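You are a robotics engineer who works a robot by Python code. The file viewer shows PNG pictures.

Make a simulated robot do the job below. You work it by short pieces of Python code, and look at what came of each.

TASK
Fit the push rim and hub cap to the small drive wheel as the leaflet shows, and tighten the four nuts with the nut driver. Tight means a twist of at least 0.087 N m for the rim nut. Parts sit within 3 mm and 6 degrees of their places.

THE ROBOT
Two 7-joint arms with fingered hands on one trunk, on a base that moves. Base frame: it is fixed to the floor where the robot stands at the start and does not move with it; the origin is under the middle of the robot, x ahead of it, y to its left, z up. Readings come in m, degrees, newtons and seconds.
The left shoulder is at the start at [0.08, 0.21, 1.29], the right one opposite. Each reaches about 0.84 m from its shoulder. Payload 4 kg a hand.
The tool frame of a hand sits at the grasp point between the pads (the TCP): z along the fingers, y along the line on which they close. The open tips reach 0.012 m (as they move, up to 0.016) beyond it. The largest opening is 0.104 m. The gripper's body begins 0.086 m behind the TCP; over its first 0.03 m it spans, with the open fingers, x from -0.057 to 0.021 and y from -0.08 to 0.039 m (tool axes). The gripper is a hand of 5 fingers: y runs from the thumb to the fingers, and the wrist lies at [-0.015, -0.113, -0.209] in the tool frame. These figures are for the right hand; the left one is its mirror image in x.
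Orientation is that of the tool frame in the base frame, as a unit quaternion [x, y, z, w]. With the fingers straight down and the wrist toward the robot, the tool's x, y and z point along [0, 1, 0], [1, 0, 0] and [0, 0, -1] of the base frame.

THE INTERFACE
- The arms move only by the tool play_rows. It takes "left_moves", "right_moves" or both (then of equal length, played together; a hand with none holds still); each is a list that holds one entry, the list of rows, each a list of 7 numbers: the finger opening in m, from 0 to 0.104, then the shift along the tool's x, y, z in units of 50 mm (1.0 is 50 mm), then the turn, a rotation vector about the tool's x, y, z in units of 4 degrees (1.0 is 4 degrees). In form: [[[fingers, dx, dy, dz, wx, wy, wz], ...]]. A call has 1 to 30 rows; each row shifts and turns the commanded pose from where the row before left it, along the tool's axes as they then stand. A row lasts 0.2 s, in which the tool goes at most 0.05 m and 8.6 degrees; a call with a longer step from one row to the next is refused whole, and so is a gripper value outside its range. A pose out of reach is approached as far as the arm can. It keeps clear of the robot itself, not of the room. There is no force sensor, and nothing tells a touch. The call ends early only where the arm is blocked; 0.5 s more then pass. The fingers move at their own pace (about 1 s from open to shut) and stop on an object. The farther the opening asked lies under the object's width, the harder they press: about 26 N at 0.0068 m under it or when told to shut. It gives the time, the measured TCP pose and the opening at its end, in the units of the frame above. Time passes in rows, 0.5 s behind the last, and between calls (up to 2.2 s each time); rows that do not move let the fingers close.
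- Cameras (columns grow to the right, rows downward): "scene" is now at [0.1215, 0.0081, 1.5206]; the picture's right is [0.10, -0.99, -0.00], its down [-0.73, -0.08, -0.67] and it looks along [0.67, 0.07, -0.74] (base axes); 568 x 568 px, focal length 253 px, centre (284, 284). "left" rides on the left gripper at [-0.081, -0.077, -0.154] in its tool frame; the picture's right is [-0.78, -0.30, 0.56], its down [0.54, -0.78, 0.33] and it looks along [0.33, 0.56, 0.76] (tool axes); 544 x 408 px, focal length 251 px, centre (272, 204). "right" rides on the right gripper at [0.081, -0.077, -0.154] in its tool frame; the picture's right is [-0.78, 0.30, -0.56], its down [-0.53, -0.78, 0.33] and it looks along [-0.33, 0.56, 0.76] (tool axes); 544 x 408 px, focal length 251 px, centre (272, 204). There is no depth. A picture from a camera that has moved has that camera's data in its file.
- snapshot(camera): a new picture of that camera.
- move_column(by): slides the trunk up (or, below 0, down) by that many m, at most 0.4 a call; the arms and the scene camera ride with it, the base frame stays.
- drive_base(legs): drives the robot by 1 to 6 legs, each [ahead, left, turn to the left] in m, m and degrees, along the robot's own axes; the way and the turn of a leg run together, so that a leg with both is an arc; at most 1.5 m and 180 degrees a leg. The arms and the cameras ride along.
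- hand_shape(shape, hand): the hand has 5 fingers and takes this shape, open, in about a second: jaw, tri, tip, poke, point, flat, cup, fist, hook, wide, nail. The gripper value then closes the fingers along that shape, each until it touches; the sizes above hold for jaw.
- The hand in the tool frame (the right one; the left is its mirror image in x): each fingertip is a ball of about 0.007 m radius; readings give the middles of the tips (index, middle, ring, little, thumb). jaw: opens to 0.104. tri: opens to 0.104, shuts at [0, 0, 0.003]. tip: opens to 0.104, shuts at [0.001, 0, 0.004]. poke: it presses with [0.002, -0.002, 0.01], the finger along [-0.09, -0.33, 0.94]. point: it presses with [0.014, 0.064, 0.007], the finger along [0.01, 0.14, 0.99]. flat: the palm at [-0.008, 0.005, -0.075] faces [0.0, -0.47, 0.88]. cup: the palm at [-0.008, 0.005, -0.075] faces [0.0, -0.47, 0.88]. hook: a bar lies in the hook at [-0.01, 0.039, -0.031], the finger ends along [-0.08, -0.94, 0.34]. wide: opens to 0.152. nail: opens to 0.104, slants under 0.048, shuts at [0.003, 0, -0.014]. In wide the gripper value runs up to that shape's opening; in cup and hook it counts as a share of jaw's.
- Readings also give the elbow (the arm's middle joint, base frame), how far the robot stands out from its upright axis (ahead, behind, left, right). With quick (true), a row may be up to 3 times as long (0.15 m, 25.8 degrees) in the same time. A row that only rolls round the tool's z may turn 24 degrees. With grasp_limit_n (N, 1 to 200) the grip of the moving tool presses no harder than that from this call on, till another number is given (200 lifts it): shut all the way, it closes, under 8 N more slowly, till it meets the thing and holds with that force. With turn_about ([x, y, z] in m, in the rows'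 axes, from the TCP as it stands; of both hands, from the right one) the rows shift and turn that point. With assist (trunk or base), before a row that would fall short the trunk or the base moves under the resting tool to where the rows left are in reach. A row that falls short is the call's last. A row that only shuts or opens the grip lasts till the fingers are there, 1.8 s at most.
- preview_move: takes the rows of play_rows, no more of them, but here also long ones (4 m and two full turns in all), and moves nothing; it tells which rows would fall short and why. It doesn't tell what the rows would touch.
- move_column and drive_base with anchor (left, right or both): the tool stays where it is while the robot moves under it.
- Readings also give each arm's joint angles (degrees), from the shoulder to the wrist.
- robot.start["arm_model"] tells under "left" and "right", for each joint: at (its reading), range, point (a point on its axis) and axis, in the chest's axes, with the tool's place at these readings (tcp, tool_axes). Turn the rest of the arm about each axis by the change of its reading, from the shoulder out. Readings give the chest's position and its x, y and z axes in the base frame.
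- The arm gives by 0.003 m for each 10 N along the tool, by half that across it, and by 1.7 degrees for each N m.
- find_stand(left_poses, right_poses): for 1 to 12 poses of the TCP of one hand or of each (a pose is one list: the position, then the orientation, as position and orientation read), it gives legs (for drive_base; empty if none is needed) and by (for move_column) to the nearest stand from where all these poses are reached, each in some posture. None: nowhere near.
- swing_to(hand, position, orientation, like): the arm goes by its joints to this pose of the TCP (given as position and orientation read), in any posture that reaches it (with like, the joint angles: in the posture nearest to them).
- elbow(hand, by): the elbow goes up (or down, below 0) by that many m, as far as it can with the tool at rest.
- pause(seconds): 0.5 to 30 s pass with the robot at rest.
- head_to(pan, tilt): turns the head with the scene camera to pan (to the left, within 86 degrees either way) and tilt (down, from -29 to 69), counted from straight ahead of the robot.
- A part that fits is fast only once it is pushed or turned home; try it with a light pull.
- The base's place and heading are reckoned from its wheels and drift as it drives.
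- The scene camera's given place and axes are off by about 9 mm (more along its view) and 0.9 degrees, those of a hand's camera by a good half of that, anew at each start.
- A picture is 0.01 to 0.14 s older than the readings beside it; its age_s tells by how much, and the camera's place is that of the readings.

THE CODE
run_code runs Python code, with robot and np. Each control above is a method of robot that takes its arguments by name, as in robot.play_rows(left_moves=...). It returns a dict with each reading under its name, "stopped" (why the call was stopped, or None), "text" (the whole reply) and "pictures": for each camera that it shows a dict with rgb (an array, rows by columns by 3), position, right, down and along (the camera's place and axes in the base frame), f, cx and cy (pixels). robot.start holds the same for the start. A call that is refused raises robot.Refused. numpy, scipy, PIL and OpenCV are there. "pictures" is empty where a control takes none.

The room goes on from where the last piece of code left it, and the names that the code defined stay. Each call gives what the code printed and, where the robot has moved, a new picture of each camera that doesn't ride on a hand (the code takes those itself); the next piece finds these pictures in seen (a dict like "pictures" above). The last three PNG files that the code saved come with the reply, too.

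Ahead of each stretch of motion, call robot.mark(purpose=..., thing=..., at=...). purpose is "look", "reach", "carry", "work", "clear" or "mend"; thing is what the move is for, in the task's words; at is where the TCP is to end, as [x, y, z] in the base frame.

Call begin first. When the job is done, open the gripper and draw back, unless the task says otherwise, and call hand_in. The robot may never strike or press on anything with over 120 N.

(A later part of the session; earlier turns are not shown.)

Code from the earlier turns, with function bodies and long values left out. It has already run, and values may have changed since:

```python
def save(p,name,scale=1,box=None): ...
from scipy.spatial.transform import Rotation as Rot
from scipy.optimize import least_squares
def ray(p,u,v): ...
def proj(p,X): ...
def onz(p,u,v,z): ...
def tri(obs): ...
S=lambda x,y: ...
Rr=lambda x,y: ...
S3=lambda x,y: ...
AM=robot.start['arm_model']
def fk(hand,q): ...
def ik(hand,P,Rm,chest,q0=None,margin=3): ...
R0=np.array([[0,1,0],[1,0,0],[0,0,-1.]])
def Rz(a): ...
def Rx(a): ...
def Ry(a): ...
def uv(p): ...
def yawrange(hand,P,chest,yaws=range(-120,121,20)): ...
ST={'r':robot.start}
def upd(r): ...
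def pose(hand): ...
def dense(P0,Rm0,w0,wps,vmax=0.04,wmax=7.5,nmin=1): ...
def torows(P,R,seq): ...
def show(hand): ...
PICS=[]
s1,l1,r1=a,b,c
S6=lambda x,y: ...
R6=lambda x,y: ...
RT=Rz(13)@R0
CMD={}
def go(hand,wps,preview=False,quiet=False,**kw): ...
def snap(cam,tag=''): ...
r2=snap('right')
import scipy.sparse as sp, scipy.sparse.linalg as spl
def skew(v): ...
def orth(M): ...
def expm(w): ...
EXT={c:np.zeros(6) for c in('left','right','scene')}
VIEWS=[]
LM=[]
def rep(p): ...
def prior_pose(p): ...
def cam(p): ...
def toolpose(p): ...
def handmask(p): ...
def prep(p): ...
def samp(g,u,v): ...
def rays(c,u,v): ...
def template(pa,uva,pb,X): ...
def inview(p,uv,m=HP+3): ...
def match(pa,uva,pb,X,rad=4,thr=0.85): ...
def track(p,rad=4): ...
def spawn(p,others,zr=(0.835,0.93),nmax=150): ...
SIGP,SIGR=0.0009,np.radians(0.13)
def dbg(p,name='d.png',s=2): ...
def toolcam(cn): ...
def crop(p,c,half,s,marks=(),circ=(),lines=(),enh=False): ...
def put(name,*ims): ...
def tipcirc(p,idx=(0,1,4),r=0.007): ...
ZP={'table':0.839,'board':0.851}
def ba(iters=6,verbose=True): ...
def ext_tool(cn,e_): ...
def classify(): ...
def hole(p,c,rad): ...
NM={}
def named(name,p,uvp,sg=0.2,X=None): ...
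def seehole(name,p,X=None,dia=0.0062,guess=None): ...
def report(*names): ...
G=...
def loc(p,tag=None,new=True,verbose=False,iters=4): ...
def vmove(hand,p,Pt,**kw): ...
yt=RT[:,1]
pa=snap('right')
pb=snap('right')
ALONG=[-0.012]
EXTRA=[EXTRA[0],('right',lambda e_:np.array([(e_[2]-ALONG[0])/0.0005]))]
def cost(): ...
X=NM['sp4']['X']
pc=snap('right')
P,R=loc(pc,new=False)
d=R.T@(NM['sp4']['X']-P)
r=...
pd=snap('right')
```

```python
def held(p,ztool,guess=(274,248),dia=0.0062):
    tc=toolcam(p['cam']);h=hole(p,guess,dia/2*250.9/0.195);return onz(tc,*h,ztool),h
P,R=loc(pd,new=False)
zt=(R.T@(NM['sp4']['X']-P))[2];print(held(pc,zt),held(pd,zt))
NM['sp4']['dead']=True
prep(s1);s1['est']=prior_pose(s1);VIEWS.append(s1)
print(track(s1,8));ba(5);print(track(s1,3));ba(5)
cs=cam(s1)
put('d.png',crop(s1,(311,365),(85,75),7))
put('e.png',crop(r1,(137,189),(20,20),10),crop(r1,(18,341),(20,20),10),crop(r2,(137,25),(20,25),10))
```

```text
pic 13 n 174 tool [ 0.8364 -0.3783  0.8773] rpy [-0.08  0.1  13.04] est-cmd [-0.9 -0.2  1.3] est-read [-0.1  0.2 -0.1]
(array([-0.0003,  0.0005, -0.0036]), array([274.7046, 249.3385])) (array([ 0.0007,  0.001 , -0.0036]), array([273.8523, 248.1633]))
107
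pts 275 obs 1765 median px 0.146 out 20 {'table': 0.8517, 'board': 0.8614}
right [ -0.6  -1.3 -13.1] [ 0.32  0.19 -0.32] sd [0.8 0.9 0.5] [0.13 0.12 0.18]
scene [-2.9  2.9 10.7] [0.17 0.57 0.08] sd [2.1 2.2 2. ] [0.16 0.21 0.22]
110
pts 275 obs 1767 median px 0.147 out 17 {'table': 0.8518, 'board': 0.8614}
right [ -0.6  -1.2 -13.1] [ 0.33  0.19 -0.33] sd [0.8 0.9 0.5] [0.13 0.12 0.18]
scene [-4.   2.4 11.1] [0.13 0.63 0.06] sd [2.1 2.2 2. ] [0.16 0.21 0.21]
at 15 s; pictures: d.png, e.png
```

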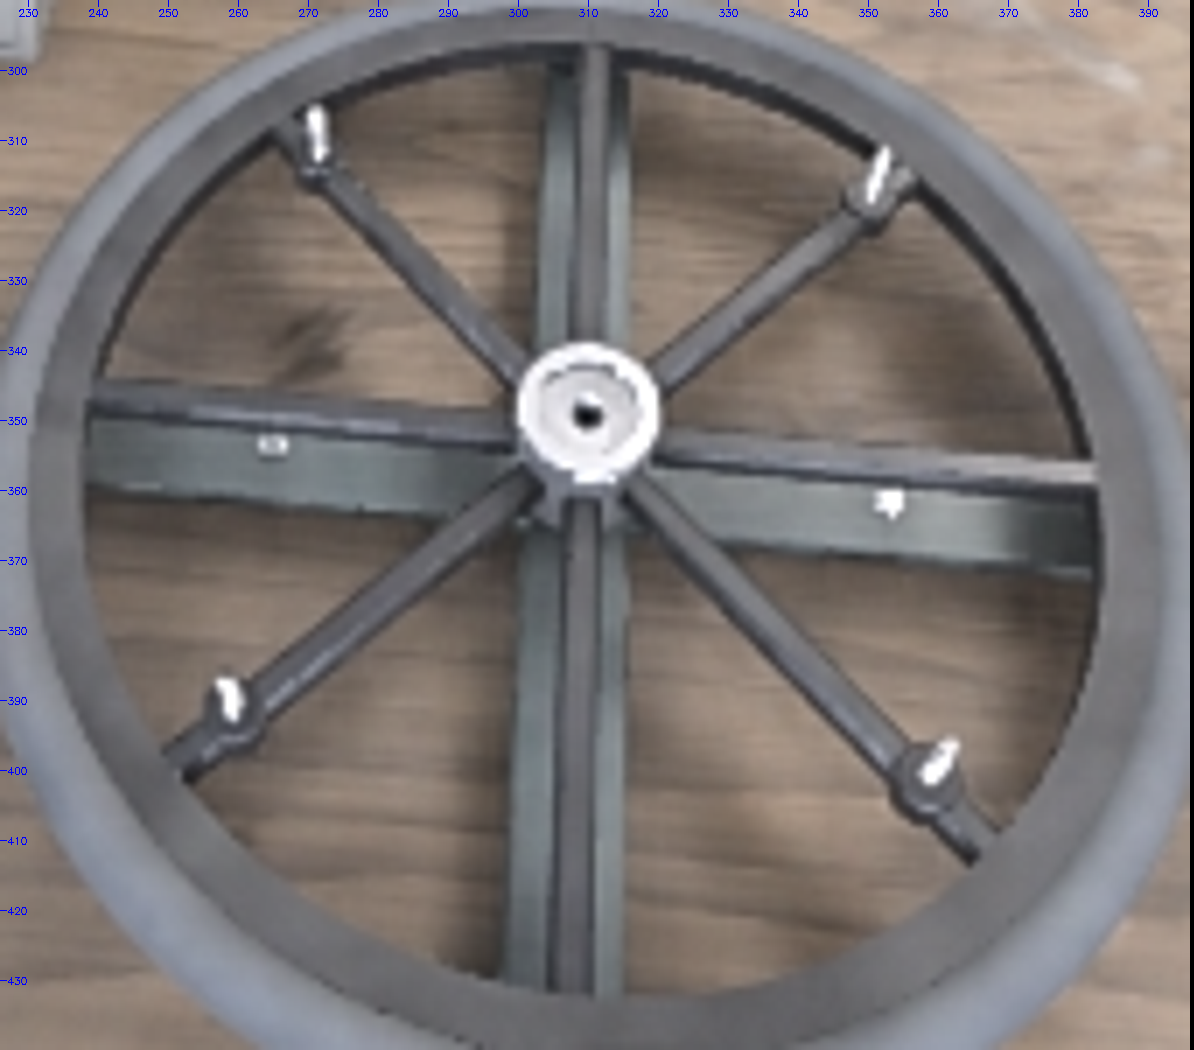

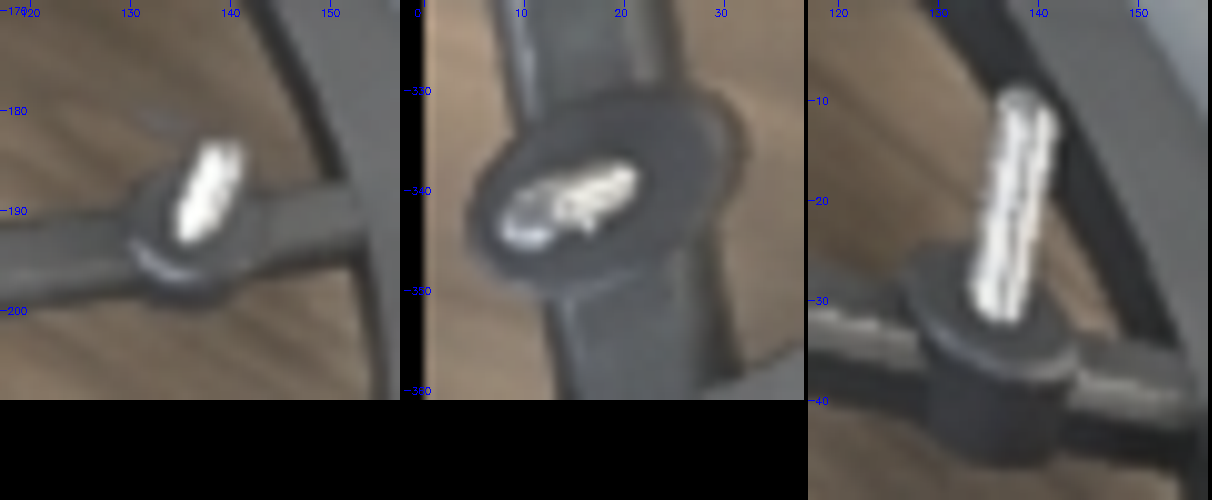

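```python
c1,c2,cs=cam(r1),cam(r2),cam(s1)
t=tri([(c1,139.3,184.7),(c2,139,10.8),(cs,352.5,312)]);b=tri([(c1,136.4,191.3),(c2,135.5,30.3),(cs,350.8,317.6)]);print(t,b)
print(tri([(c1,11,342.5),(cs,362,396.7)]),tri([(c1,18,340.2),(cs,358.3,400.8)]))
ZT,ZB=t[0][2],b[0][2]
STUD={}
for n,a_,b_ in [('FR',(352.5,312),(350.8,317.6)),('NR',(362,396.7),(358.3,400.8)),('NL',(258.3,387.8),(259.5,392)),('FL',(271,306),(271.5,312))]:
    A,B=onz(cs,*a_,ZT),onz(cs,*b_,ZB);STUD[n]=(A+B)[:2]/2;print(n,A,B)
print(np.mean(list(STUD.values()),0),[np.linalg.norm(v-np.mean(list(STUD.values()),0)) for v in STUD.values()])
```

```text
(array([ 0.9697, -0.0711,  0.9312]), [array([ 0. , -0.4]), array([-0.1, -0. ]), array([0.1, 0.2])]) (array([ 0.9694, -0.0714,  0.9037]), [array([ 0.3, -0.3]), array([ 0.1, -0.4]), array([-0. ,  0.4])])
(array([ 0.7463, -0.1238,  0.9304]), [array([0. , 0.1]), array([-0., -0.])]) (array([ 0.747 , -0.1235,  0.8988]), [array([-0.3, -0.8]), array([0.3, 0.3])])
FR [ 0.9703 -0.0706  0.9312] [ 0.9707 -0.0713  0.9037]
NR [ 0.7459 -0.1238  0.9312] [ 0.7455 -0.1219  0.9037]
NL [0.6906 0.0995 0.9312] [0.6914 0.0988 0.9037]
FL [0.916  0.1537 0.9312] [0.9152 0.1527 0.9037]
[0.8307 0.0146] [np.float64(0.16393873536009562), np.float64(0.1616051446631443), np.float64(0.16329488775441245), np.float64(0.1624699649833573)]
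at 15 s; pictures: none, as the robot has not moved
```

```python
robot.mark(purpose='carry',thing='spacer',at=[0.746,-0.123,0.925])
P0=CMD['right'][0]
r=go('right',[dict(P=P0+[0,0,0.012],n=1),dict(P=P0+[-0.005,0.015,0.045],n=1),dict(P=[0.80,-0.29,0.985]),dict(P=[0.735,-0.175,1.0])])
p=snap('right');loc(p,verbose=True);print(held(p,zt));r4=p;save(p,'r.png',2)
```

```text
right t 18.3 P [ 0.7394 -0.1838  0.9999] rpy [-0.05  0.25 13.07] w 0.0092 q [65.9, -27.3, -52.2, 144.4, -7.4, -91.3, -26.2]
   read-cmd mm [ 4.4 -8.8 -0.1] deg [-0.11  0.23  0.07]
pts 294 obs 1843 median px 0.154 out 14 {'table': 0.852, 'board': 0.8616}
right [ -0.6  -1.1 -13.1] [ 0.37  0.18 -0.35] sd [0.8 0.8 0.5] [0.11 0.1  0.14]
scene [-2.9  3.4 11.3] [0.17 0.58 0.03] sd [1.9 2.  1.8] [0.16 0.18 0.19]
pic 14 n 50 tool [ 0.7395 -0.1842  0.999 ] rpy [-0.16  0.1  13.05] est-cmd [ 4.5 -9.2 -1. ] est-read [ 0.1 -0.4 -0.9]
(array([ 0.0006,  0.0012, -0.0036]), array([273.9077, 247.9625]))
at 18 s; pictures: scene, r.png
```

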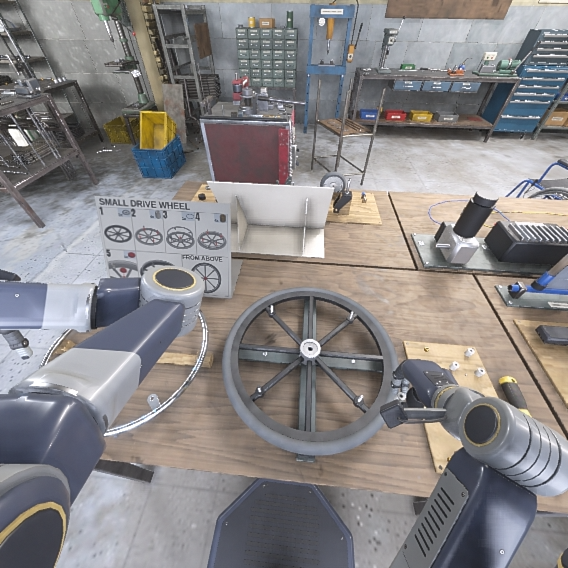

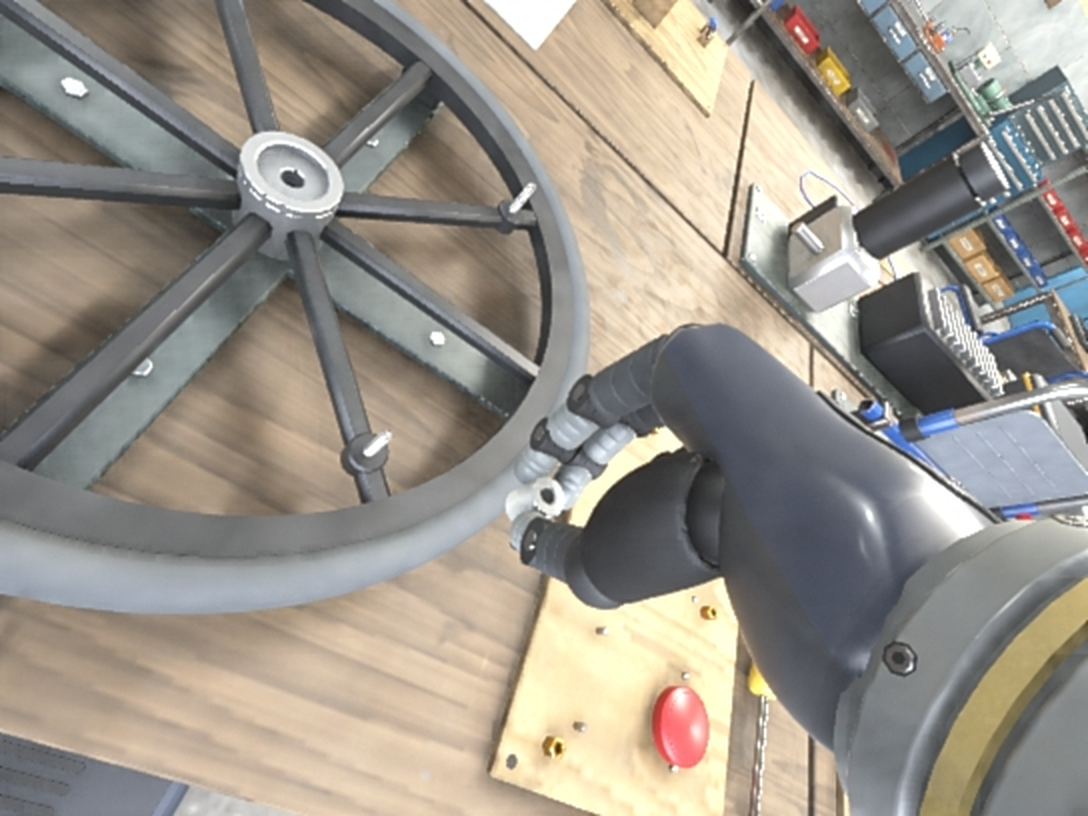

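```python
print(r['text'][:1500] if r['stopped'] else [l for l in r['text'].split('\n') if 'right' in l or 'short' in l or 'trunk' in l])
r=upd(robot.move_column(by=0.09,anchor='right'));show('right');print(r['chest position'],r['right_elbow'],r['trunk travel left (down, up)'])
CMD['right']=(pose('right')[0],RT);CMD['left']=pose('left')
wp=[dict(P=[0.742,-0.128,0.975],v=0.025)]
go('right',wp,preview=True)
```

```text
['right_position: [0.7394, -0.1838, 0.9999]', 'right_orientation: [0.622, 0.783, -0.002, -0.001]', 'right_width: 0.0092', 'right_shape: tri', 'right_fingertips: [[0.0085, 0.0114, 0.0036], [-0.0093, 0.0095, 0.0037], [-0.0249, -0.0049, -0.064], [-0.036, -0.0055, -0.0688], [-0.0004, -0.0123, 0.0036]]', 'right_joint angles: [65.9, -27.3, -52.2, 144.4, -7.4, -91.3, -26.2]', 'right_elbow: [0.4057, -0.1382, 1.0276]', "right hand out of reach, approached as far as the arm can: row 9 (row 9: the arm would meet the robot's body; short by 0.01 m and 0.0 degrees)", "right joints allow a turn about the tool's z of: [10.0, -260.0]", 'trunk travel left (down, up): [-0.662, 0.178]']
right t 19.2 P [ 0.7394 -0.1835  0.9998] rpy [-0.05  0.25 13.07] w 0.0092 q [65.1, -30.2, -49.5, 143.3, -6.9, -87.8, -28.7]
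[0.3863, -0.0591, 1.2959] [0.3976, -0.1293, 1.0446] [-0.673, 0.167]
3 every row is in reach
right fingertips at the last pose, as now bent (base frame): [[0.753, -0.118, 0.97], [0.755, -0.135, 0.97], [0.743, -0.154, 1.038], [0.745, -0.165, 1.043], [0.731, -0.131, 0.971]]
at 19 s; pictures: scene
```

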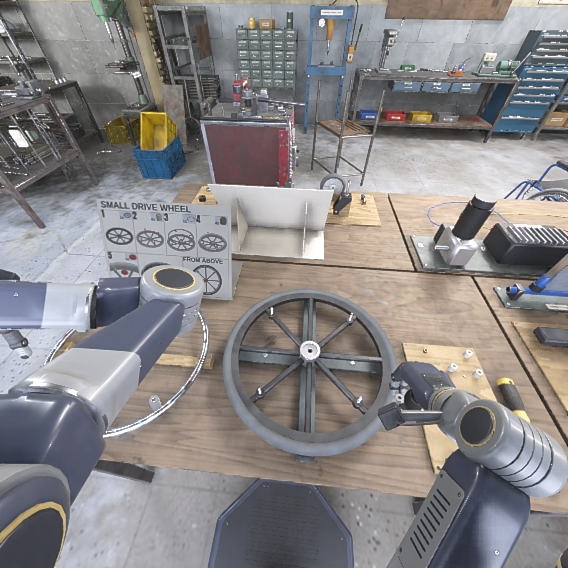

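```python
print(r['text'])
def chest():
    s=ST['r'];return np.array(s['chest position']),orth(np.array(s['chest axes']).T)
def fkw(hand,q,dz=0):
    ch,A=chest();p,R,pts=fk(hand,q);return ch+[0,0,dz]+A@p,A@R,ch+[0,0,dz]+pts@A.T
def ikw(hand,P,R,q0,dz=0,elb=None,margin=3):
    ch,A=chest();ch=ch+[0,0,dz];m=AM[hand];rg=np.array(m['range']);lo,hi=rg[:,0]+margin,rg[:,1]-margin
    q0=np.clip(np.array(q0,float),lo+.1,hi-.1)
    def f(q):
        p,Rq,pts=fk(hand,q);o=np.r_[(ch+A@p-P)*1000,Rot.from_matrix(A@Rq@R.T).as_rotvec()*300,(q-q0)*0.002]
        if elb is not None: o=np.r_[o,(pts[3]-elb)*3]
        return o
    s=least_squares(f,q0,bounds=(lo,hi),max_nfev=80);return s.x,np.linalg.norm(s.fun[:6])
for dz in (0,0.08):
  for elb in ([0.1,-0.3,-0.3],[0.1,-0.4,-0.22],[0.15,-0.5,-0.1]):
    for P in ([.746,-.123,.96],[.691,.099,.96],[.916,.153,.96],[.97,-.07,.96],[.93,-.36,.88]):
        q,e=ikw('right',np.array(P),RT,[60,40,-30,110,30,-90,0],dz,np.array(elb));print(dz,P,np.round(q),round(e,1),fk('right',q)[2][3])
    print()
```

```text
t: 19.2
left_position: [0.6043, 0.5041, 1.111]
left_orientation: [0.397, 0.918, 0.0, -0.001]
left_width: 0.1038
left_shape: jaw
left_fingertips: [[-0.0065, 0.0578, 0.0024], [0.0118, 0.0594, 0.0039], [0.0282, 0.0605, 0.0003], [0.0439, 0.0563, -0.0192], [0.0001, -0.0591, 0.0019]]
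left_joint angles: [5.0, 71.3, 71.0, 114.6, -41.1, -105.8, -70.4]
left_elbow: [0.688, 0.231, 1.1979]
right_position: [0.7394, -0.1835, 0.9998]
right_orientation: [0.622, 0.783, -0.002, -0.001]
right_width: 0.0092
right_shape: tri
right_fingertips: [[0.0085, 0.0114, 0.0036], [-0.0093, 0.0095, 0.0037], [-0.0249, -0.0049, -0.064], [-0.036, -0.0055, -0.0688], [-0.0004, -0.0123, 0.0036]]
right_joint angles: [65.1, -30.2, -49.5, 143.3, -6.9, -87.8, -28.7]
right_elbow: [0.3976, -0.1293, 1.0446]
right hand out of reach, approached as far as the arm can: row 1
trunk travel left (down, up): [-0.673, 0.167]
robot x, y, heading: [0.3868, -0.0626, 13.0]
stands out: [0.435, 0.27, 0.576, 0.297]
chest position: [0.3863, -0.0591, 1.2959]
chest axes: [[0.974, 0.2266, -0.0018], [-0.2266, 0.974, -0.0008], [0.0015, 0.0012, 1.0]]
head pan, tilt: [6.0, 47.4]
0 [0.746, -0.123, 0.96] [ -2. -17. -14. 134. -13. -81.  13.] 0.0 [-0.0281 -0.2185 -0.2813]
0 [0.691, 0.099, 0.96] [ -21.   24.  -53.  104.  -17. -106.   66.] 0.0 [ 0.1845 -0.1863 -0.2793]
0 [0.916, 0.153, 0.96] [-23.  44. -25.  65.  -9. -80.  46.] 0.0 [ 0.2613 -0.1391 -0.2262]
0 [0.97, -0.07, 0.96] [ 18.  31. -37.  89.   6. -79.  21.] 0.0 [ 0.2082 -0.2652 -0.264 ]
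0 [0.93, -0.36, 0.88] [ 70.  19. -39.  87.  31. -70. -31.] 0.0 [ 0.0946 -0.2916 -0.2882]

0 [0.746, -0.123, 0.96] [-12. -16.  -6. 134. -12. -82.  15.] 0.0 [-0.0238 -0.2327 -0.2821]
0 [0.691, 0.099, 0.96] [ -18.   25.  -57.  104.  -15. -107.   68.] 0.0 [ 0.1945 -0.1897 -0.2754]
0 [0.916, 0.153, 0.96] [-13.  50. -46.  65.   4. -80.  55.] 0.0 [ 0.2947 -0.1733 -0.2033]
0 [0.97, -0.07, 0.96] [ 34.  43. -65.  89.  19. -76.  36.] 0.0 [ 0.232  -0.3375 -0.2226]
0 [0.93, -0.36, 0.88] [ 90.  32. -74.  87.  41. -60. -17.] 0.0 [ 0.0588 -0.3657 -0.2557]

0 [0.746, -0.123, 0.96] [-20. -16.   1. 134. -11. -82.  18.] 0.0 [-0.0197 -0.2449 -0.2822]
0 [0.691, 0.099, 0.96] [  -6.   43.  -81.  104.    5. -108.   88.] 0.0 [ 0.2789 -0.2086 -0.222 ]
0 [0.916, 0.153, 0.96] [ -4.  63. -75.  65.  25. -76.  70.] 0.0 [ 0.3423 -0.2083 -0.1401]
0 [0.97, -0.07, 0.96] [ 38.  50. -75.  89.  24. -73.  43.] 0.0 [ 0.2441 -0.3623 -0.1967]
0 [0.93, -0.36, 0.88] [ 92.  48. -92.  87.  50. -49.  -4.] 0.0 [ 0.0475 -0.4301 -0.2014]

0.08 [0.746, -0.123, 0.96] [ -6. -25.  -9. 121. -13. -61.  16.] 0.0 [-0.0641 -0.2275 -0.2648]
0.08 [0.691, 0.099, 0.96] [-17.  14. -55.  95. -23. -91.  69.] 0.0 [ 0.1414 -0.2068 -0.2932]
0.08 [0.916, 0.153, 0.96] [-18.  43. -41.  56.  -3. -68.  56.] 0.0 [ 0.2653 -0.1636 -0.2291]
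0.08 [0.97, -0.07, 0.96] [ 23.  26. -43.  80.   4. -65.  23.] 0.0 [ 0.1818 -0.2677 -0.2751]
0.08 [0.93, -0.36, 0.88] [ 73.  17. -45.  75.  33. -56. -37.] 0.0 [ 0.0856 -0.2847 -0.2905]

0.08 [0.746, -0.123, 0.96] [-18. -24.  -1. 121. -13. -62.  21.] 0.0 [-0.0566 -0.2526 -0.2657]
0.08 [0.691, 0.099, 0.96] [ -8.  19. -69.  95. -18. -93.  74.] 0.0 [ 0.1701 -0.2156 -0.2853]
0.08 [0.916, 0.153, 0.96] [-15.  45. -48.  56.   0. -68.  59.] 0.0 [ 0.276  -0.1722 -0.2215]
0.08 [0.97, -0.07, 0.96] [ 37.  39. -73.  80.  15. -63.  39.] 0.0 [ 0.2118 -0.3346 -0.2369]
0.08 [0.93, -0.36, 0.88] [ 81.  20. -58.  75.  36. -53. -33.] 0.0 [ 0.0756 -0.3042 -0.2848]

0.08 [0.746, -0.123, 0.96] [-58. -28.  26. 121. -11. -66.  41.] 0.0 [-0.0127 -0.3388 -0.2558]
0.08 [0.691, 0.099, 0.96] [ -1.  34. -88.  95.  -3. -96.  89.] 0.0 [ 0.244  -0.2264 -0.2487]
0.08 [0.916, 0.153, 0.96] [ -7.  56. -76.  56.  19. -66.  72.] 0.0 [ 0.3223 -0.1979 -0.1724]
0.08 [0.97, -0.07, 0.96] [ 39.  56. -96.  80.  26. -56.  58.] 0.0 [ 0.2585 -0.3831 -0.164 ]
0.08 [0.93, -0.36, 0.88] [ 87.  25. -70.  75.  40. -50. -28.] 0.1 [ 0.0656 -0.3291 -0.275 ]
at 19 s; pictures: none, as the robot has not moved
```

```python
robot.mark(purpose='carry',thing='spacer',at=[0.746,-0.123,0.925])
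r=upd(robot.drive_base(legs=[[-0.08,0,0]],anchor='right'));print(r['text'])
CMD['right']=(pose('right')[0],RT);CMD['left']=pose('left')
```

```text
t: 21.6
left_position: [0.5266, 0.4852, 1.1107]
left_orientation: [0.397, 0.918, 0.0, -0.001]
left_width: 0.1038
left_shape: jaw
left_fingertips: [[-0.0065, 0.0578, 0.0024], [0.0118, 0.0594, 0.0039], [0.0282, 0.0605, 0.0003], [0.0439, 0.0563, -0.0192], [0.0001, -0.0591, 0.0019]]
left_joint angles: [4.9, 71.2, 71.3, 114.6, -41.0, -105.7, -70.5]
left_elbow: [0.6123, 0.2142, 1.1933]
right_position: [0.7431, -0.1837, 0.9979]
right_orientation: [0.622, 0.783, -0.002, 0.0]
right_width: 0.0092
right_shape: tri
right_fingertips: [[0.0085, 0.0114, 0.0036], [-0.0093, 0.0095, 0.0037], [-0.0249, -0.0049, -0.064], [-0.036, -0.0055, -0.0688], [-0.0004, -0.0123, 0.0036]]
right_joint angles: [74.7, 6.3, -75.9, 129.2, 4.0, -93.6, 4.8]
right_elbow: [0.4289, -0.2969, 0.9986]
trunk travel left (down, up): [-0.673, 0.167]
robot x, y, heading: [0.3089, -0.0767, 13.1]
stands out: [0.449, 0.27, 0.576, 0.291]
chest position: [0.3108, -0.0781, 1.2984]
chest axes: [[0.9735, 0.2285, -0.0026], [-0.2285, 0.9736, -0.0005], [0.0024, 0.001, 1.0]]
head pan, tilt: [6.0, 47.4]
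at 22 s; pictures: scene
```

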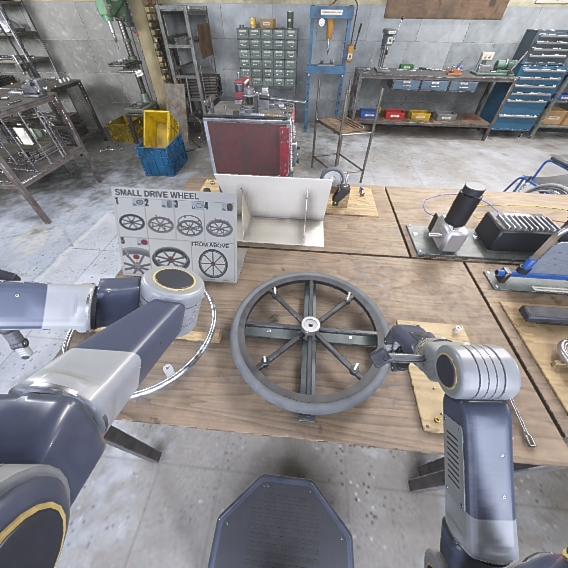

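```python
STAND=[np.zeros(3),np.zeros(3)];CUR=[1];SC=np.array([0.8,0,0])
def tomap(o,C,k):
    s=STAND[k];Q=Rz(np.degrees(s[2]));return Q@(o-SC)+SC+[s[0],s[1],0],Q@C
def rep(p): return tomap(np.array(p['position']),orth(np.stack([p['right'],p['down'],p['along']],1)),p.get('stand',0))
def snap(cn,tag=''):
    r=robot.snapshot(camera=cn);p=dict(r['pictures'][cn]);p['cam']=cn;p['tag']=tag;p['id']=len(PICS);p['stand']=CUR[0]
    if cn!='scene': p['P'],p['R']=pose(cn);p['cmd']=CMD[cn]
    p['state']={k:v for k,v in ST['r'].items() if k not in('pictures','text')}
    PICS.append(p);return p
def ba(iters=6,verbose=True):
    V=VIEWS;vi={p['id']:i for i,p in enumerate(V)};cams=['left','right','scene'];nv=len(V);zn=list(ZP)
    Ls=[L for L in LM if sum(k in vi for k in L['obs'])>=(1 if 'pl' in L and L.get('name') else 2)]
    oi=[];ol=[];ouv=[];oW=[]
    for j,L in enumerate(Ls):
        for k,(uv_,Wm) in L['obs'].items():
            if k in vi: oi.append(vi[k]);ol.append(j);ouv.append(uv_);oW.append(Wm)
    oi,ol,ouv,oW=np.array(oi),np.array(ol),np.array(ouv),np.array(oW)
    F=np.array([p['f'] for p in V])[oi];CC=np.array([[p['cx'],p['cy']] for p in V])[oi]
    nz=18+6*nv;ns=nz+len(zn);nc=ns+3*len(STAND);N=nc+3*len(Ls)
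    pj=np.array([j for j,L in enumerate(Ls) if 'pl' in L],int);pk=np.array([zn.index(Ls[j]['pl']) for j in pj],int)
    for it in range(iters):
        O=np.array([p['est'][0] for p in V]);C=np.array([p['est'][1] for p in V]);X=np.array([L['X'] for L in Ls])
        Y=np.einsum('nji,nj->ni',C[oi],X[ol]-O[oi]);r=Y[:,:2]/Y[:,2:]*F[:,None]+CC-ouv
        Jp=np.zeros((len(Y),2,3));Jp[:,0,0]=Jp[:,1,1]=F/Y[:,2];Jp[:,:,2]=-F[:,None]*Y[:,:2]/Y[:,2:]**2
        rw=np.einsum('nij,nj->ni',oW,r);e=np.linalg.norm(rw,axis=1);k=1.5 if it>1 else 6;w=1/np.sqrt(1+(e/k)**2)
        Jp=oW@Jp*w[:,None,None];rw=rw*w[:,None]
        JX=Jp@C[oi].transpose(0,2,1);SK=np.zeros((len(Y),3,3));SK[:,0,1]=-Y[:,2];SK[:,0,2]=Y[:,1];SK[:,1,0]=Y[:,2];SK[:,1,2]=-Y[:,0];SK[:,2,0]=-Y[:,1];SK[:,2,1]=Y[:,0]
        Jall=np.concatenate([-JX,Jp@SK,JX],2)
        cols=np.concatenate([18+6*oi[:,None]+np.arange(6),nc+3*ol[:,None]+np.arange(3)],1)
        J=sp.csr_matrix((Jall.ravel(),(np.repeat(np.arange(2*len(Y)),9),np.repeat(cols,2,0).ravel())),shape=(2*len(Y),N));rr=rw.ravel()
        Hp=np.zeros((len(Ls),3,3));np.add.at(Hp,ol,JX.transpose(0,2,1)@JX);Hp+=np.eye(3)*(1/0.05**2)
        if len(pj):
            dz=X[pj,2]-np.array([ZP[n] for n in zn])[pk];sg=0.0004;wz=1/np.sqrt(1+(dz/(0.0007 if it>1 else .003))**2)/sg
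            J=sp.vstack([J,sp.csr_matrix((np.r_[wz,-wz],(np.r_[np.arange(len(pj)),np.arange(len(pj))],np.r_[nc+3*pj+2,nz+pk])),shape=(len(pj),N))]).tocsr();rr=np.r_[rr,dz*wz];Hp[pj,2,2]+=wz**2
        H=(J.T@J).tocsc();g=J.T@rr
        Hc=H[:nc,:nc].toarray();gc=g[:nc].copy();Hc[nz:ns,nz:ns]+=np.eye(len(zn))*100
        def add(idx,Jb,rb):
            Hc[np.ix_(idx,idx)]+=Jb.T@Jb;gc[idx]+=Jb.T@rb
        for ci,cn in enumerate(cams):
            s=np.r_[[0.006,0.006,0.012] if cn=='scene' else [0.0035,0.0035,0.008],[np.radians(.6 if cn=='scene' else .35)]*3]
            add(np.arange(6)+6*ci,np.diag(1/s),EXT[cn]/s)
        for k_ in range(len(STAND)):
            s=np.array([.02,.02,.03]) if k_ else np.ones(3)*1e-6
            add(ns+3*k_+np.arange(3),np.diag(1/s),STAND[k_]/s)
        for cn,fe in EXTRA:
            f0=fe(EXT[cn]);Jb=np.stack([(fe(EXT[cn]+1e-6*np.eye(6)[i])-f0)/1e-6 for i in range(6)],1)
            add(np.arange(6)+6*cams.index(cn),Jb,f0)
        for i,p in enumerate(V):
            o,Cp=prior_pose(p);_,Cr=rep(p);ci=cams.index(p['cam']);sP=SIGP*p.get('loose',1);sR=SIGR*p.get('loose',1)
            rb=np.r_[(p['est'][0]-o)/sP,Rot.from_matrix(Cp.T@p['est'][1]).as_rotvec()/sR]
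            Jb=np.zeros((6,15));Jb[:3,:3]=-Cr/sP;Jb[3:,3:6]=-np.eye(3)/sR;Jb[:3,6:9]=np.eye(3)/sP;Jb[3:,9:12]=np.eye(3)/sR
            Jb[0,12]=Jb[1,13]=-1/sP;Jb[:3,14]=-np.cross([0,0,1],o-SC)/sP;Jb[3:,14]=-Cp[2]/sR
            add(np.r_[np.arange(6)+6*ci,18+6*i+np.arange(6),ns+3*p.get('stand',0)+np.arange(3)],Jb,rb)
        gp=g[nc:]
        Hi=sp.bsr_matrix((np.linalg.inv(Hp),np.arange(len(Ls)),np.arange(len(Ls)+1))).tocsr();B=H[:nc,nc:].tocsr()
        BH=B@Hi;Sm=Hc-(BH@B.T).toarray();dc=-np.linalg.solve(Sm,gc-BH@gp);dp=-(Hi@(gp+B.T@dc)).reshape(-1,3)
        for ci,cn in enumerate(cams): EXT[cn]=EXT[cn]+dc[6*ci:6*ci+6]
        for i,p in enumerate(V): d=dc[18+6*i:24+6*i];p['est']=(p['est'][0]+d[:3],p['est'][1]@expm(d[3:]))
        for i,n in enumerate(zn): ZP[n]+=dc[nz+i]
        for k_ in range(len(STAND)): STAND[k_]=STAND[k_]+dc[ns+3*k_:ns+3*k_+3]
        for L,d in zip(Ls,dp): L['X']=L['X']+np.clip(d,-.02,.02)
    for j,i,ee in zip(ol,oi,e):
        L=Ls[j]
        if ee>5 and not L.get('name') and V[i]['id']!=L['ref']: L['obs'].pop(V[i]['id'])
    if verbose:
        print('pts',len(Ls),'obs',len(oi),'median px',np.median(np.linalg.norm(r,axis=1)).round(3),'out',(e>5).sum(),{k:round(float(v),4) for k,v in ZP.items()},'stand',STAND[-1])
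        sd=np.sqrt(np.diag(np.linalg.inv(Sm)))
        for ci,cn in enumerate(cams):
            if any(p['cam']==cn for p in V): print(cn,np.round(EXT[cn][:3]*1000,1),np.round(np.degrees(EXT[cn][3:]),2),'sd',np.round(sd[6*ci:6*ci+3]*1000,1),np.round(np.degrees(sd[6*ci+3:6*ci+6]),2))
def loc(p,new=True,verbose=False,iters=4,rad=5):
    prep(p);p['est']=prior_pose(p);VIEWS.append(p)
    n=track(p,rad);ba(3,False);n=track(p,2)
    if new:
        o=[q for q in VIEWS[:-1] if q['cam']!='scene'];c=cam(p)
        o=[q for q in o if np.linalg.norm(cam(q)['position']-c['position'])>0.025]
        o.sort(key=lambda q:np.linalg.norm(cam(q)['position']-c['position']))
        spawn(p,o[:4],zr=(0.845,0.94),nmax=120);classify()
    ba(iters,verbose)
    if p['cam']=='scene': return
    P,R=toolpose(p)
    print('pic',p['id'],'n',n,'tool',P,'rpy',np.round(Rot.from_matrix(R@R0.T).as_euler('xyz',degrees=True),2),'est-cmd',np.round((P-p['cmd'][0])*1000,1) if 'cmd' in p else '','est-read',np.round((P-tomap(p['P'],p['R'],p.get('stand',0))[0])*1000,1))
    return P,R
_go=go
def go(hand,wps,**kw):
    r=_go(hand,wps,**kw)
    if not kw.get('preview'):
        for l in r['text'].split('\n'):
            if 'out of reach' in l or 'short' in l or 'blocked' in l: print('!!',l);CMD[hand]=tomap(*pose(hand),CUR[0])
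    return r
BC=[uv(onz(cam(r2),x/2,y/2,ZP['board'])) for x,y in[(422,275),(135,693),(486,810)]]
p=snap('right');loc(p,verbose=True,rad=8);r5=p
r=go('right',[vmove('right',p,[0.738,-0.122,0.972],v=0.025)])
p=snap('right');loc(p,verbose=True);r6=p;print(held(p,zt));dbg(p)
```

```text
pts 319 obs 1972 median px 0.154 out 14 {'table': 0.8524, 'board': 0.8619} stand [-0.001  -0.0014 -0.0017]
right [ -0.6  -1.2 -13.2] [ 0.38  0.17 -0.37] sd [0.8 0.8 0.5] [0.11 0.09 0.14]
scene [-2.6  3.4 11.8] [0.15 0.57 0.03] sd [1.8 2.  1.8] [0.15 0.18 0.19]
pic 15 n 74 tool [ 0.7403 -0.1842  0.9985] rpy [-0.13  0.16 13.06] est-cmd [-2.8 -0.5  0.6] est-read [-1.5  0.8  0.6]
right t 22.9 P [ 0.7383 -0.1201  0.9718] rpy [-0.14  0.18 13.07] w 0.0092 q [64.5, 4.1, -81.4, 123.3, -6.8, -88.6, 16.3]
   read-cmd mm [-2.5  1.4  0.4] deg [-0.18  0.14  0.07]
pts 400 obs 2266 median px 0.169 out 31 {'table': 0.8523, 'board': 0.862} stand [-0.0011 -0.0016 -0.0019]
right [ -0.5  -1.2 -13.2] [ 0.37  0.15 -0.39] sd [0.8 0.8 0.5] [0.1  0.09 0.14]
scene [-2.4  3.7 11.7] [0.17 0.55 0.  ] sd [1.8 1.9 1.8] [0.15 0.18 0.19]
pic 16 n 61 tool [ 0.7369 -0.1219  0.972 ] rpy [-0.11  0.16 12.97] est-cmd [-4.  -0.3  0.6] est-read [-0.1 -0.3  0.2]
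(array([ 0.0007,  0.0014, -0.0036]), array([273.9716, 247.8002]))
at 23 s; pictures: scene, d.png
```

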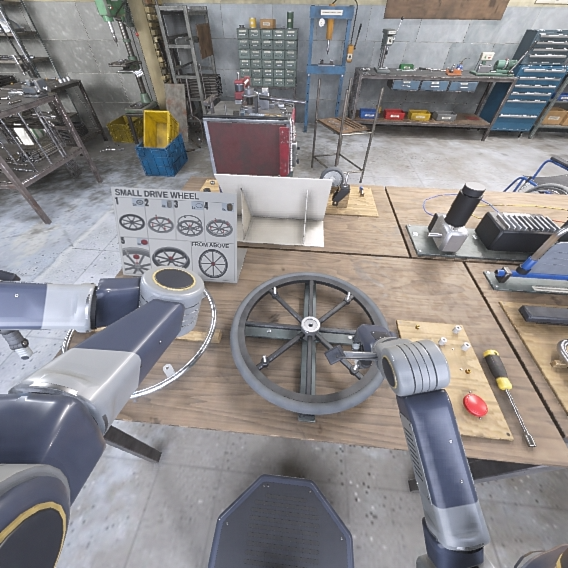

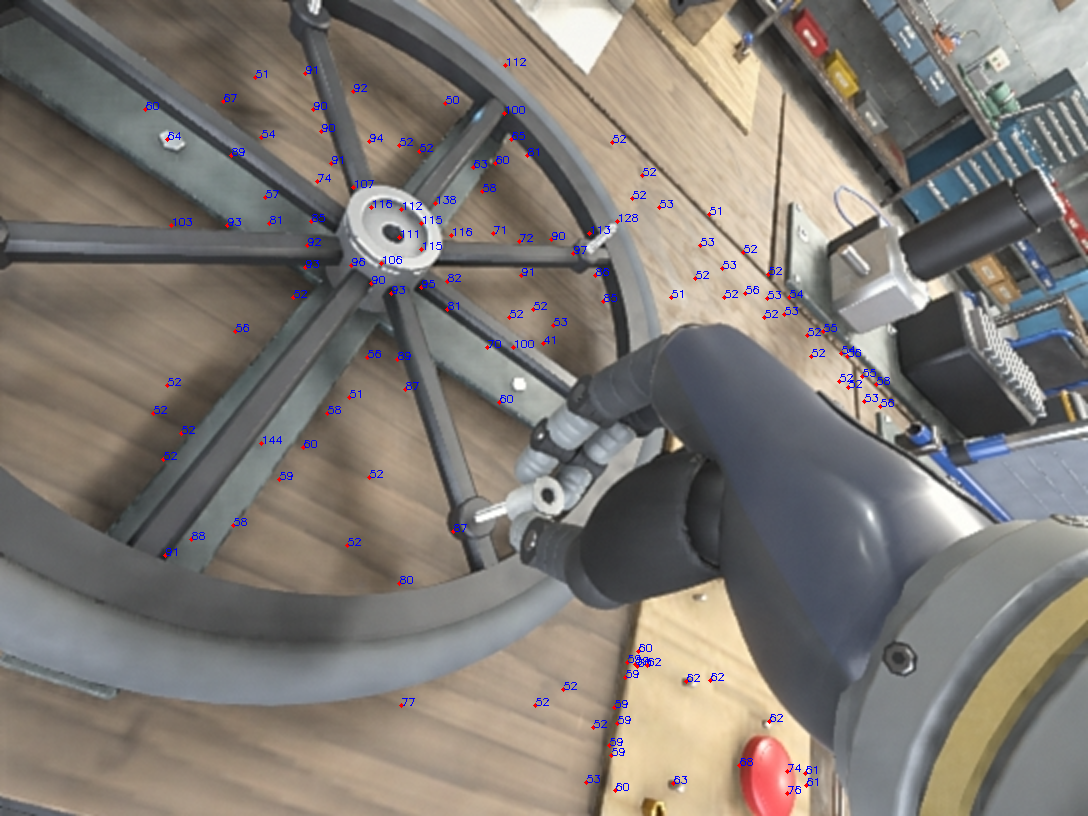

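```python
def circ3(c,r,n=48,a0=0,a1=360):
    a=np.radians(np.linspace(a0,a1,n));return np.array(c)+np.stack([r*np.cos(a),r*np.sin(a),0*a],1)
def sil(c,xy,r,z0,z1):
    d=np.array(xy)-c['position'][:2];n=np.array([-d[1],d[0]])/np.linalg.norm(d)
    return [np.array([np.r_[xy+s*r*n,z0],np.r_[xy+s*r*n,z1]]) for s in(1,-1)]
WM=dict(zt=0.9315,zb=0.902,rs=0.003,rb=0.0105)
def studlines(p,xy):
    c=cam(p);return [proj(c,circ3(np.r_[xy,WM['zt']],WM['rs'])),proj(c,circ3(np.r_[xy,WM['zb']],WM['rb']))]+[proj(c,l) for l in sil(c,xy,WM['rs'],WM['zb'],WM['zt'])]
def studcrop(p,n,half=22,s=9,ov=True):
    xy=STUD[n];return crop(p,proj(cam(p),np.r_[xy,0.915]),half,s,lines=studlines(p,xy) if ov else ())
put('d.png',*[studcrop(q,'NR',20,10,False) for q in (r4,r5,r6)])
put('e.png',*[studcrop(q,'NR',20,10) for q in (r4,r5,r6)])
put('f.png',*[studcrop(q,'FR',16,10) for q in (r1,r2,r5,r6)])
```

```text
at 23 s; pictures: d.png, e.png, f.png
```

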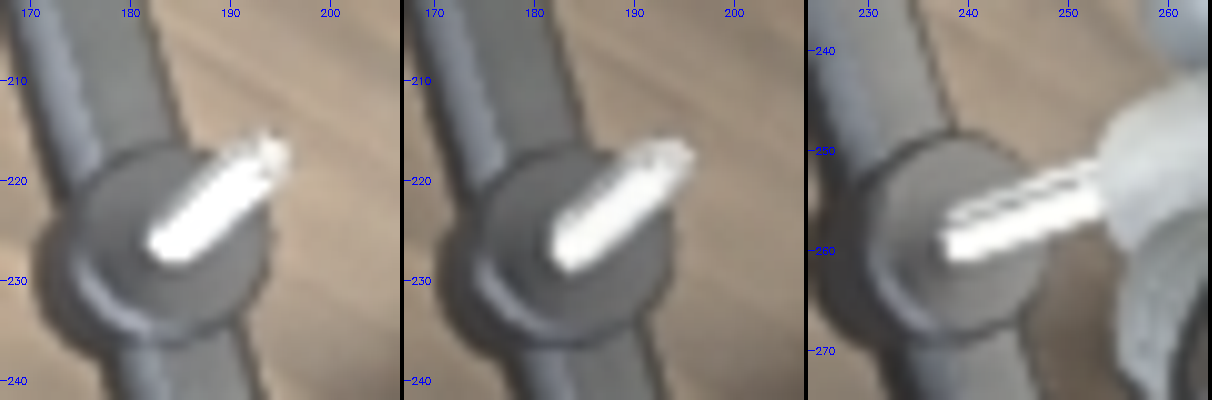

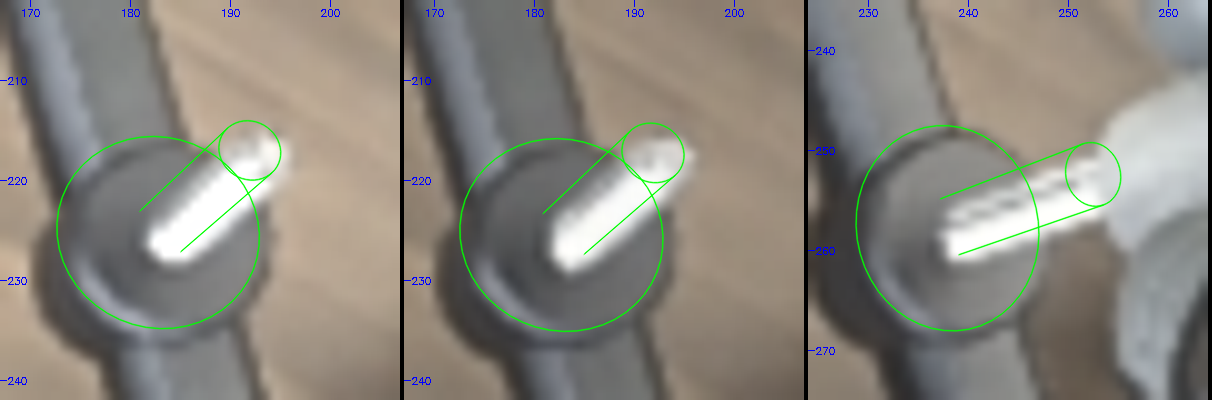

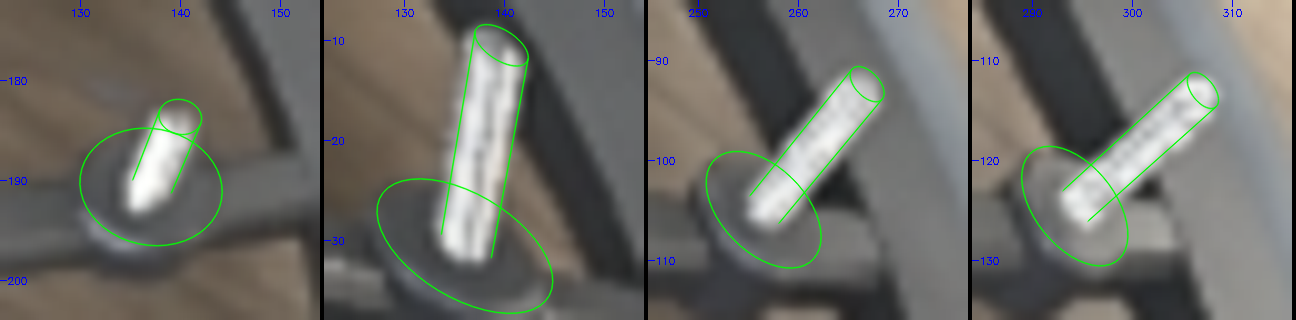

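```python
for q,b_,t_ in [(r4,(184.1,226.3),(193.0,218.2)),(r5,(184.0,226.6),(193.0,218.6)),(r6,(238.8,258.4),None),(r1,(18.3,340.2),(11,342.8))]:
    named('bNR',q,b_,0.3,np.r_[STUD['NR'],.902])
    if t_: named('tNR',q,t_,0.3,np.r_[STUD['NR'],.931])
for q,b_,t_ in [(r1,(136.4,190.9),(139.3,184.4)),(r2,(135.6,30.6),(139.2,10.6)),(r5,(256.5,105.1),(266.8,92.5)),(r6,(294.3,124.7),(307,113))]:
    named('bFR',q,b_,0.35,np.r_[STUD['FR'],.902]);named('tFR',q,t_,0.3,np.r_[STUD['FR'],.931])
ba();report('bNR','tNR','bFR','tFR')
STUD['NR']=(NM['bNR']['X'][:2]+NM['tNR']['X'][:2])/2;STUD['FR']=(NM['bFR']['X'][:2]+NM['tFR']['X'][:2])/2
WM['zb']=(NM['bNR']['X'][2]+NM['bFR']['X'][2])/2;WM['zt']=(NM['tNR']['X'][2]+NM['tFR']['X'][2])/2
put('e.png',*[studcrop(q,'NR',20,10) for q in (r4,r5,r6)])
def spacerlines(p,top,h=0.018,r=0.008):
    tc=toolcam(p['cam']);top=np.array(top)
    return [proj(tc,circ3(top,r)),proj(tc,circ3(top,0.0032)),proj(tc,circ3(top+[0,0,h],r))]
P,R=toolpose(pc);zb_=(R.T@(np.r_[NM['sp4']['X'][:2],ZP['board']]-P))[2];print(zb_,R.T@(NM['sp4']['X']-P))
put('d.png',crop(pc,(268,251),20,14,lines=spacerlines(pc,held(pc,zt)[0],zb_-zt)),crop(pd,(268,251),20,14,lines=spacerlines(pd,held(pd,zt)[0],zb_-zt)),crop(r6,(268,251),20,14,lines=spacerlines(r6,held(r6,zt)[0],zb_-zt)))
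```

```text
pts 396 obs 2245 median px 0.159 out 13 {'table': 0.8523, 'board': 0.862} stand [-0.0012 -0.0015 -0.0019]
right [ -0.6  -1.2 -13.2] [ 0.38  0.16 -0.39] sd [0.8 0.8 0.5] [0.1  0.09 0.13]
scene [-2.4  3.6 11.6] [0.16 0.54 0.01] sd [1.8 1.9 1.8] [0.15 0.18 0.19]
bNR [ 0.7465 -0.1245  0.8998] {14: [0.03, 0.01], 15: [0.07, -0.03], 16: [-0.03, 0.16], 4: [-0.09, -0.17]}
tNR [ 0.7457 -0.1243  0.931 ] {14: [-0.0, 0.01], 15: [-0.08, -0.13], 4: [0.09, 0.14]}
bFR [ 0.9692 -0.0709  0.9025] {4: [0.23, 0.12], 5: [-0.05, -0.08], 15: [-0.07, -0.03], 16: [-0.04, 0.03]}
tFR [ 0.9692 -0.0711  0.932 ] {4: [0.17, -0.26], 5: [-0.1, -0.11], 15: [-0.05, 0.09], 16: [0.06, 0.25]}
0.015554440088985311 [-0.0002  0.0005 -0.0037]
at 23 s; pictures: e.png, d.png
```

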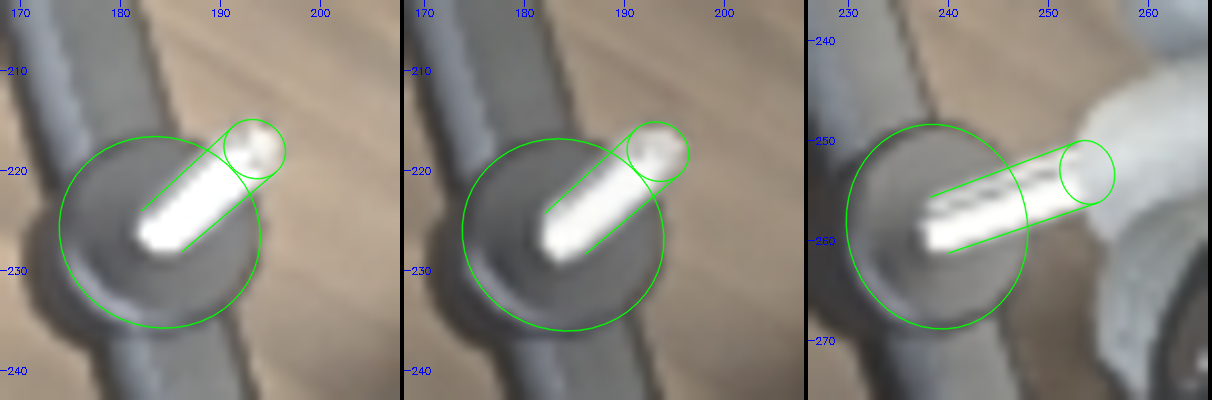

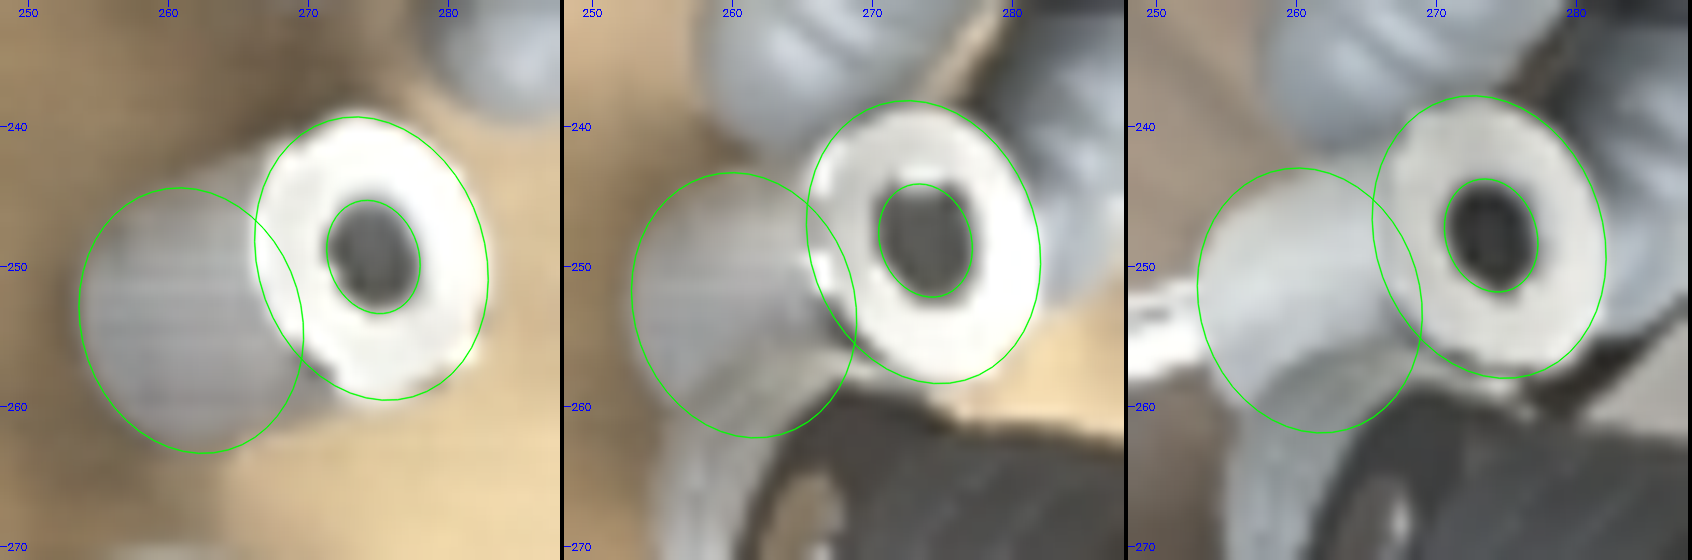

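```python
def err(p,tipT,xy):
    P,R=toolpose(p);B=P+R@tipT;e=np.r_[xy-B[:2],B[2]]
    print('  part bottom',B,'to go mm',np.round(e[:2]*1000,2));return e
def align(p,tipT,xy,z,hand='right',**kw):
    P,R=toolpose(p);B=P+R@tipT
    return dict(P=CMD[hand][0]+np.r_[xy,z]-B,**kw)
HB=held(r6,zt)[0]+[0,-0.0002,0.0193]
r=go('right',[align(r6,HB,STUD['NR'],0.935,v=0.012)])
p=snap('right');loc(p);print(held(p,zt));e=err(p,HB,STUD['NR'])
put('d.png',crop(p,(260,253),26,14,lines=studlines(p,STUD['NR'])+spacerlines(p,held(p,zt)[0],0.0193)),crop(p,(260,253),26,14))
```

```text
right t 24.1 P [ 0.7474 -0.1243  0.9501] rpy [-0.16  0.02 13.07] w 0.0092 q [68.2, -5.8, -77.7, 119.9, -10.5, -81.7, 5.6]
   read-cmd mm [-1.7  0.7 -0.1] deg [-0.16 -0.02  0.07]
pic 17 n 139 tool [ 0.7457 -0.1251  0.9508] rpy [-0.16  0.09 13.04] est-cmd [-3.4 -0.1  0.5] est-read [-0.2  0.5  0.7]
(array([ 0.0006,  0.0014, -0.0036]), array([274.0144, 247.8475]))
  part bottom [ 0.7467 -0.1242  0.9351] to go mm [-0.58 -0.24]
at 24 s; pictures: scene, d.png
```

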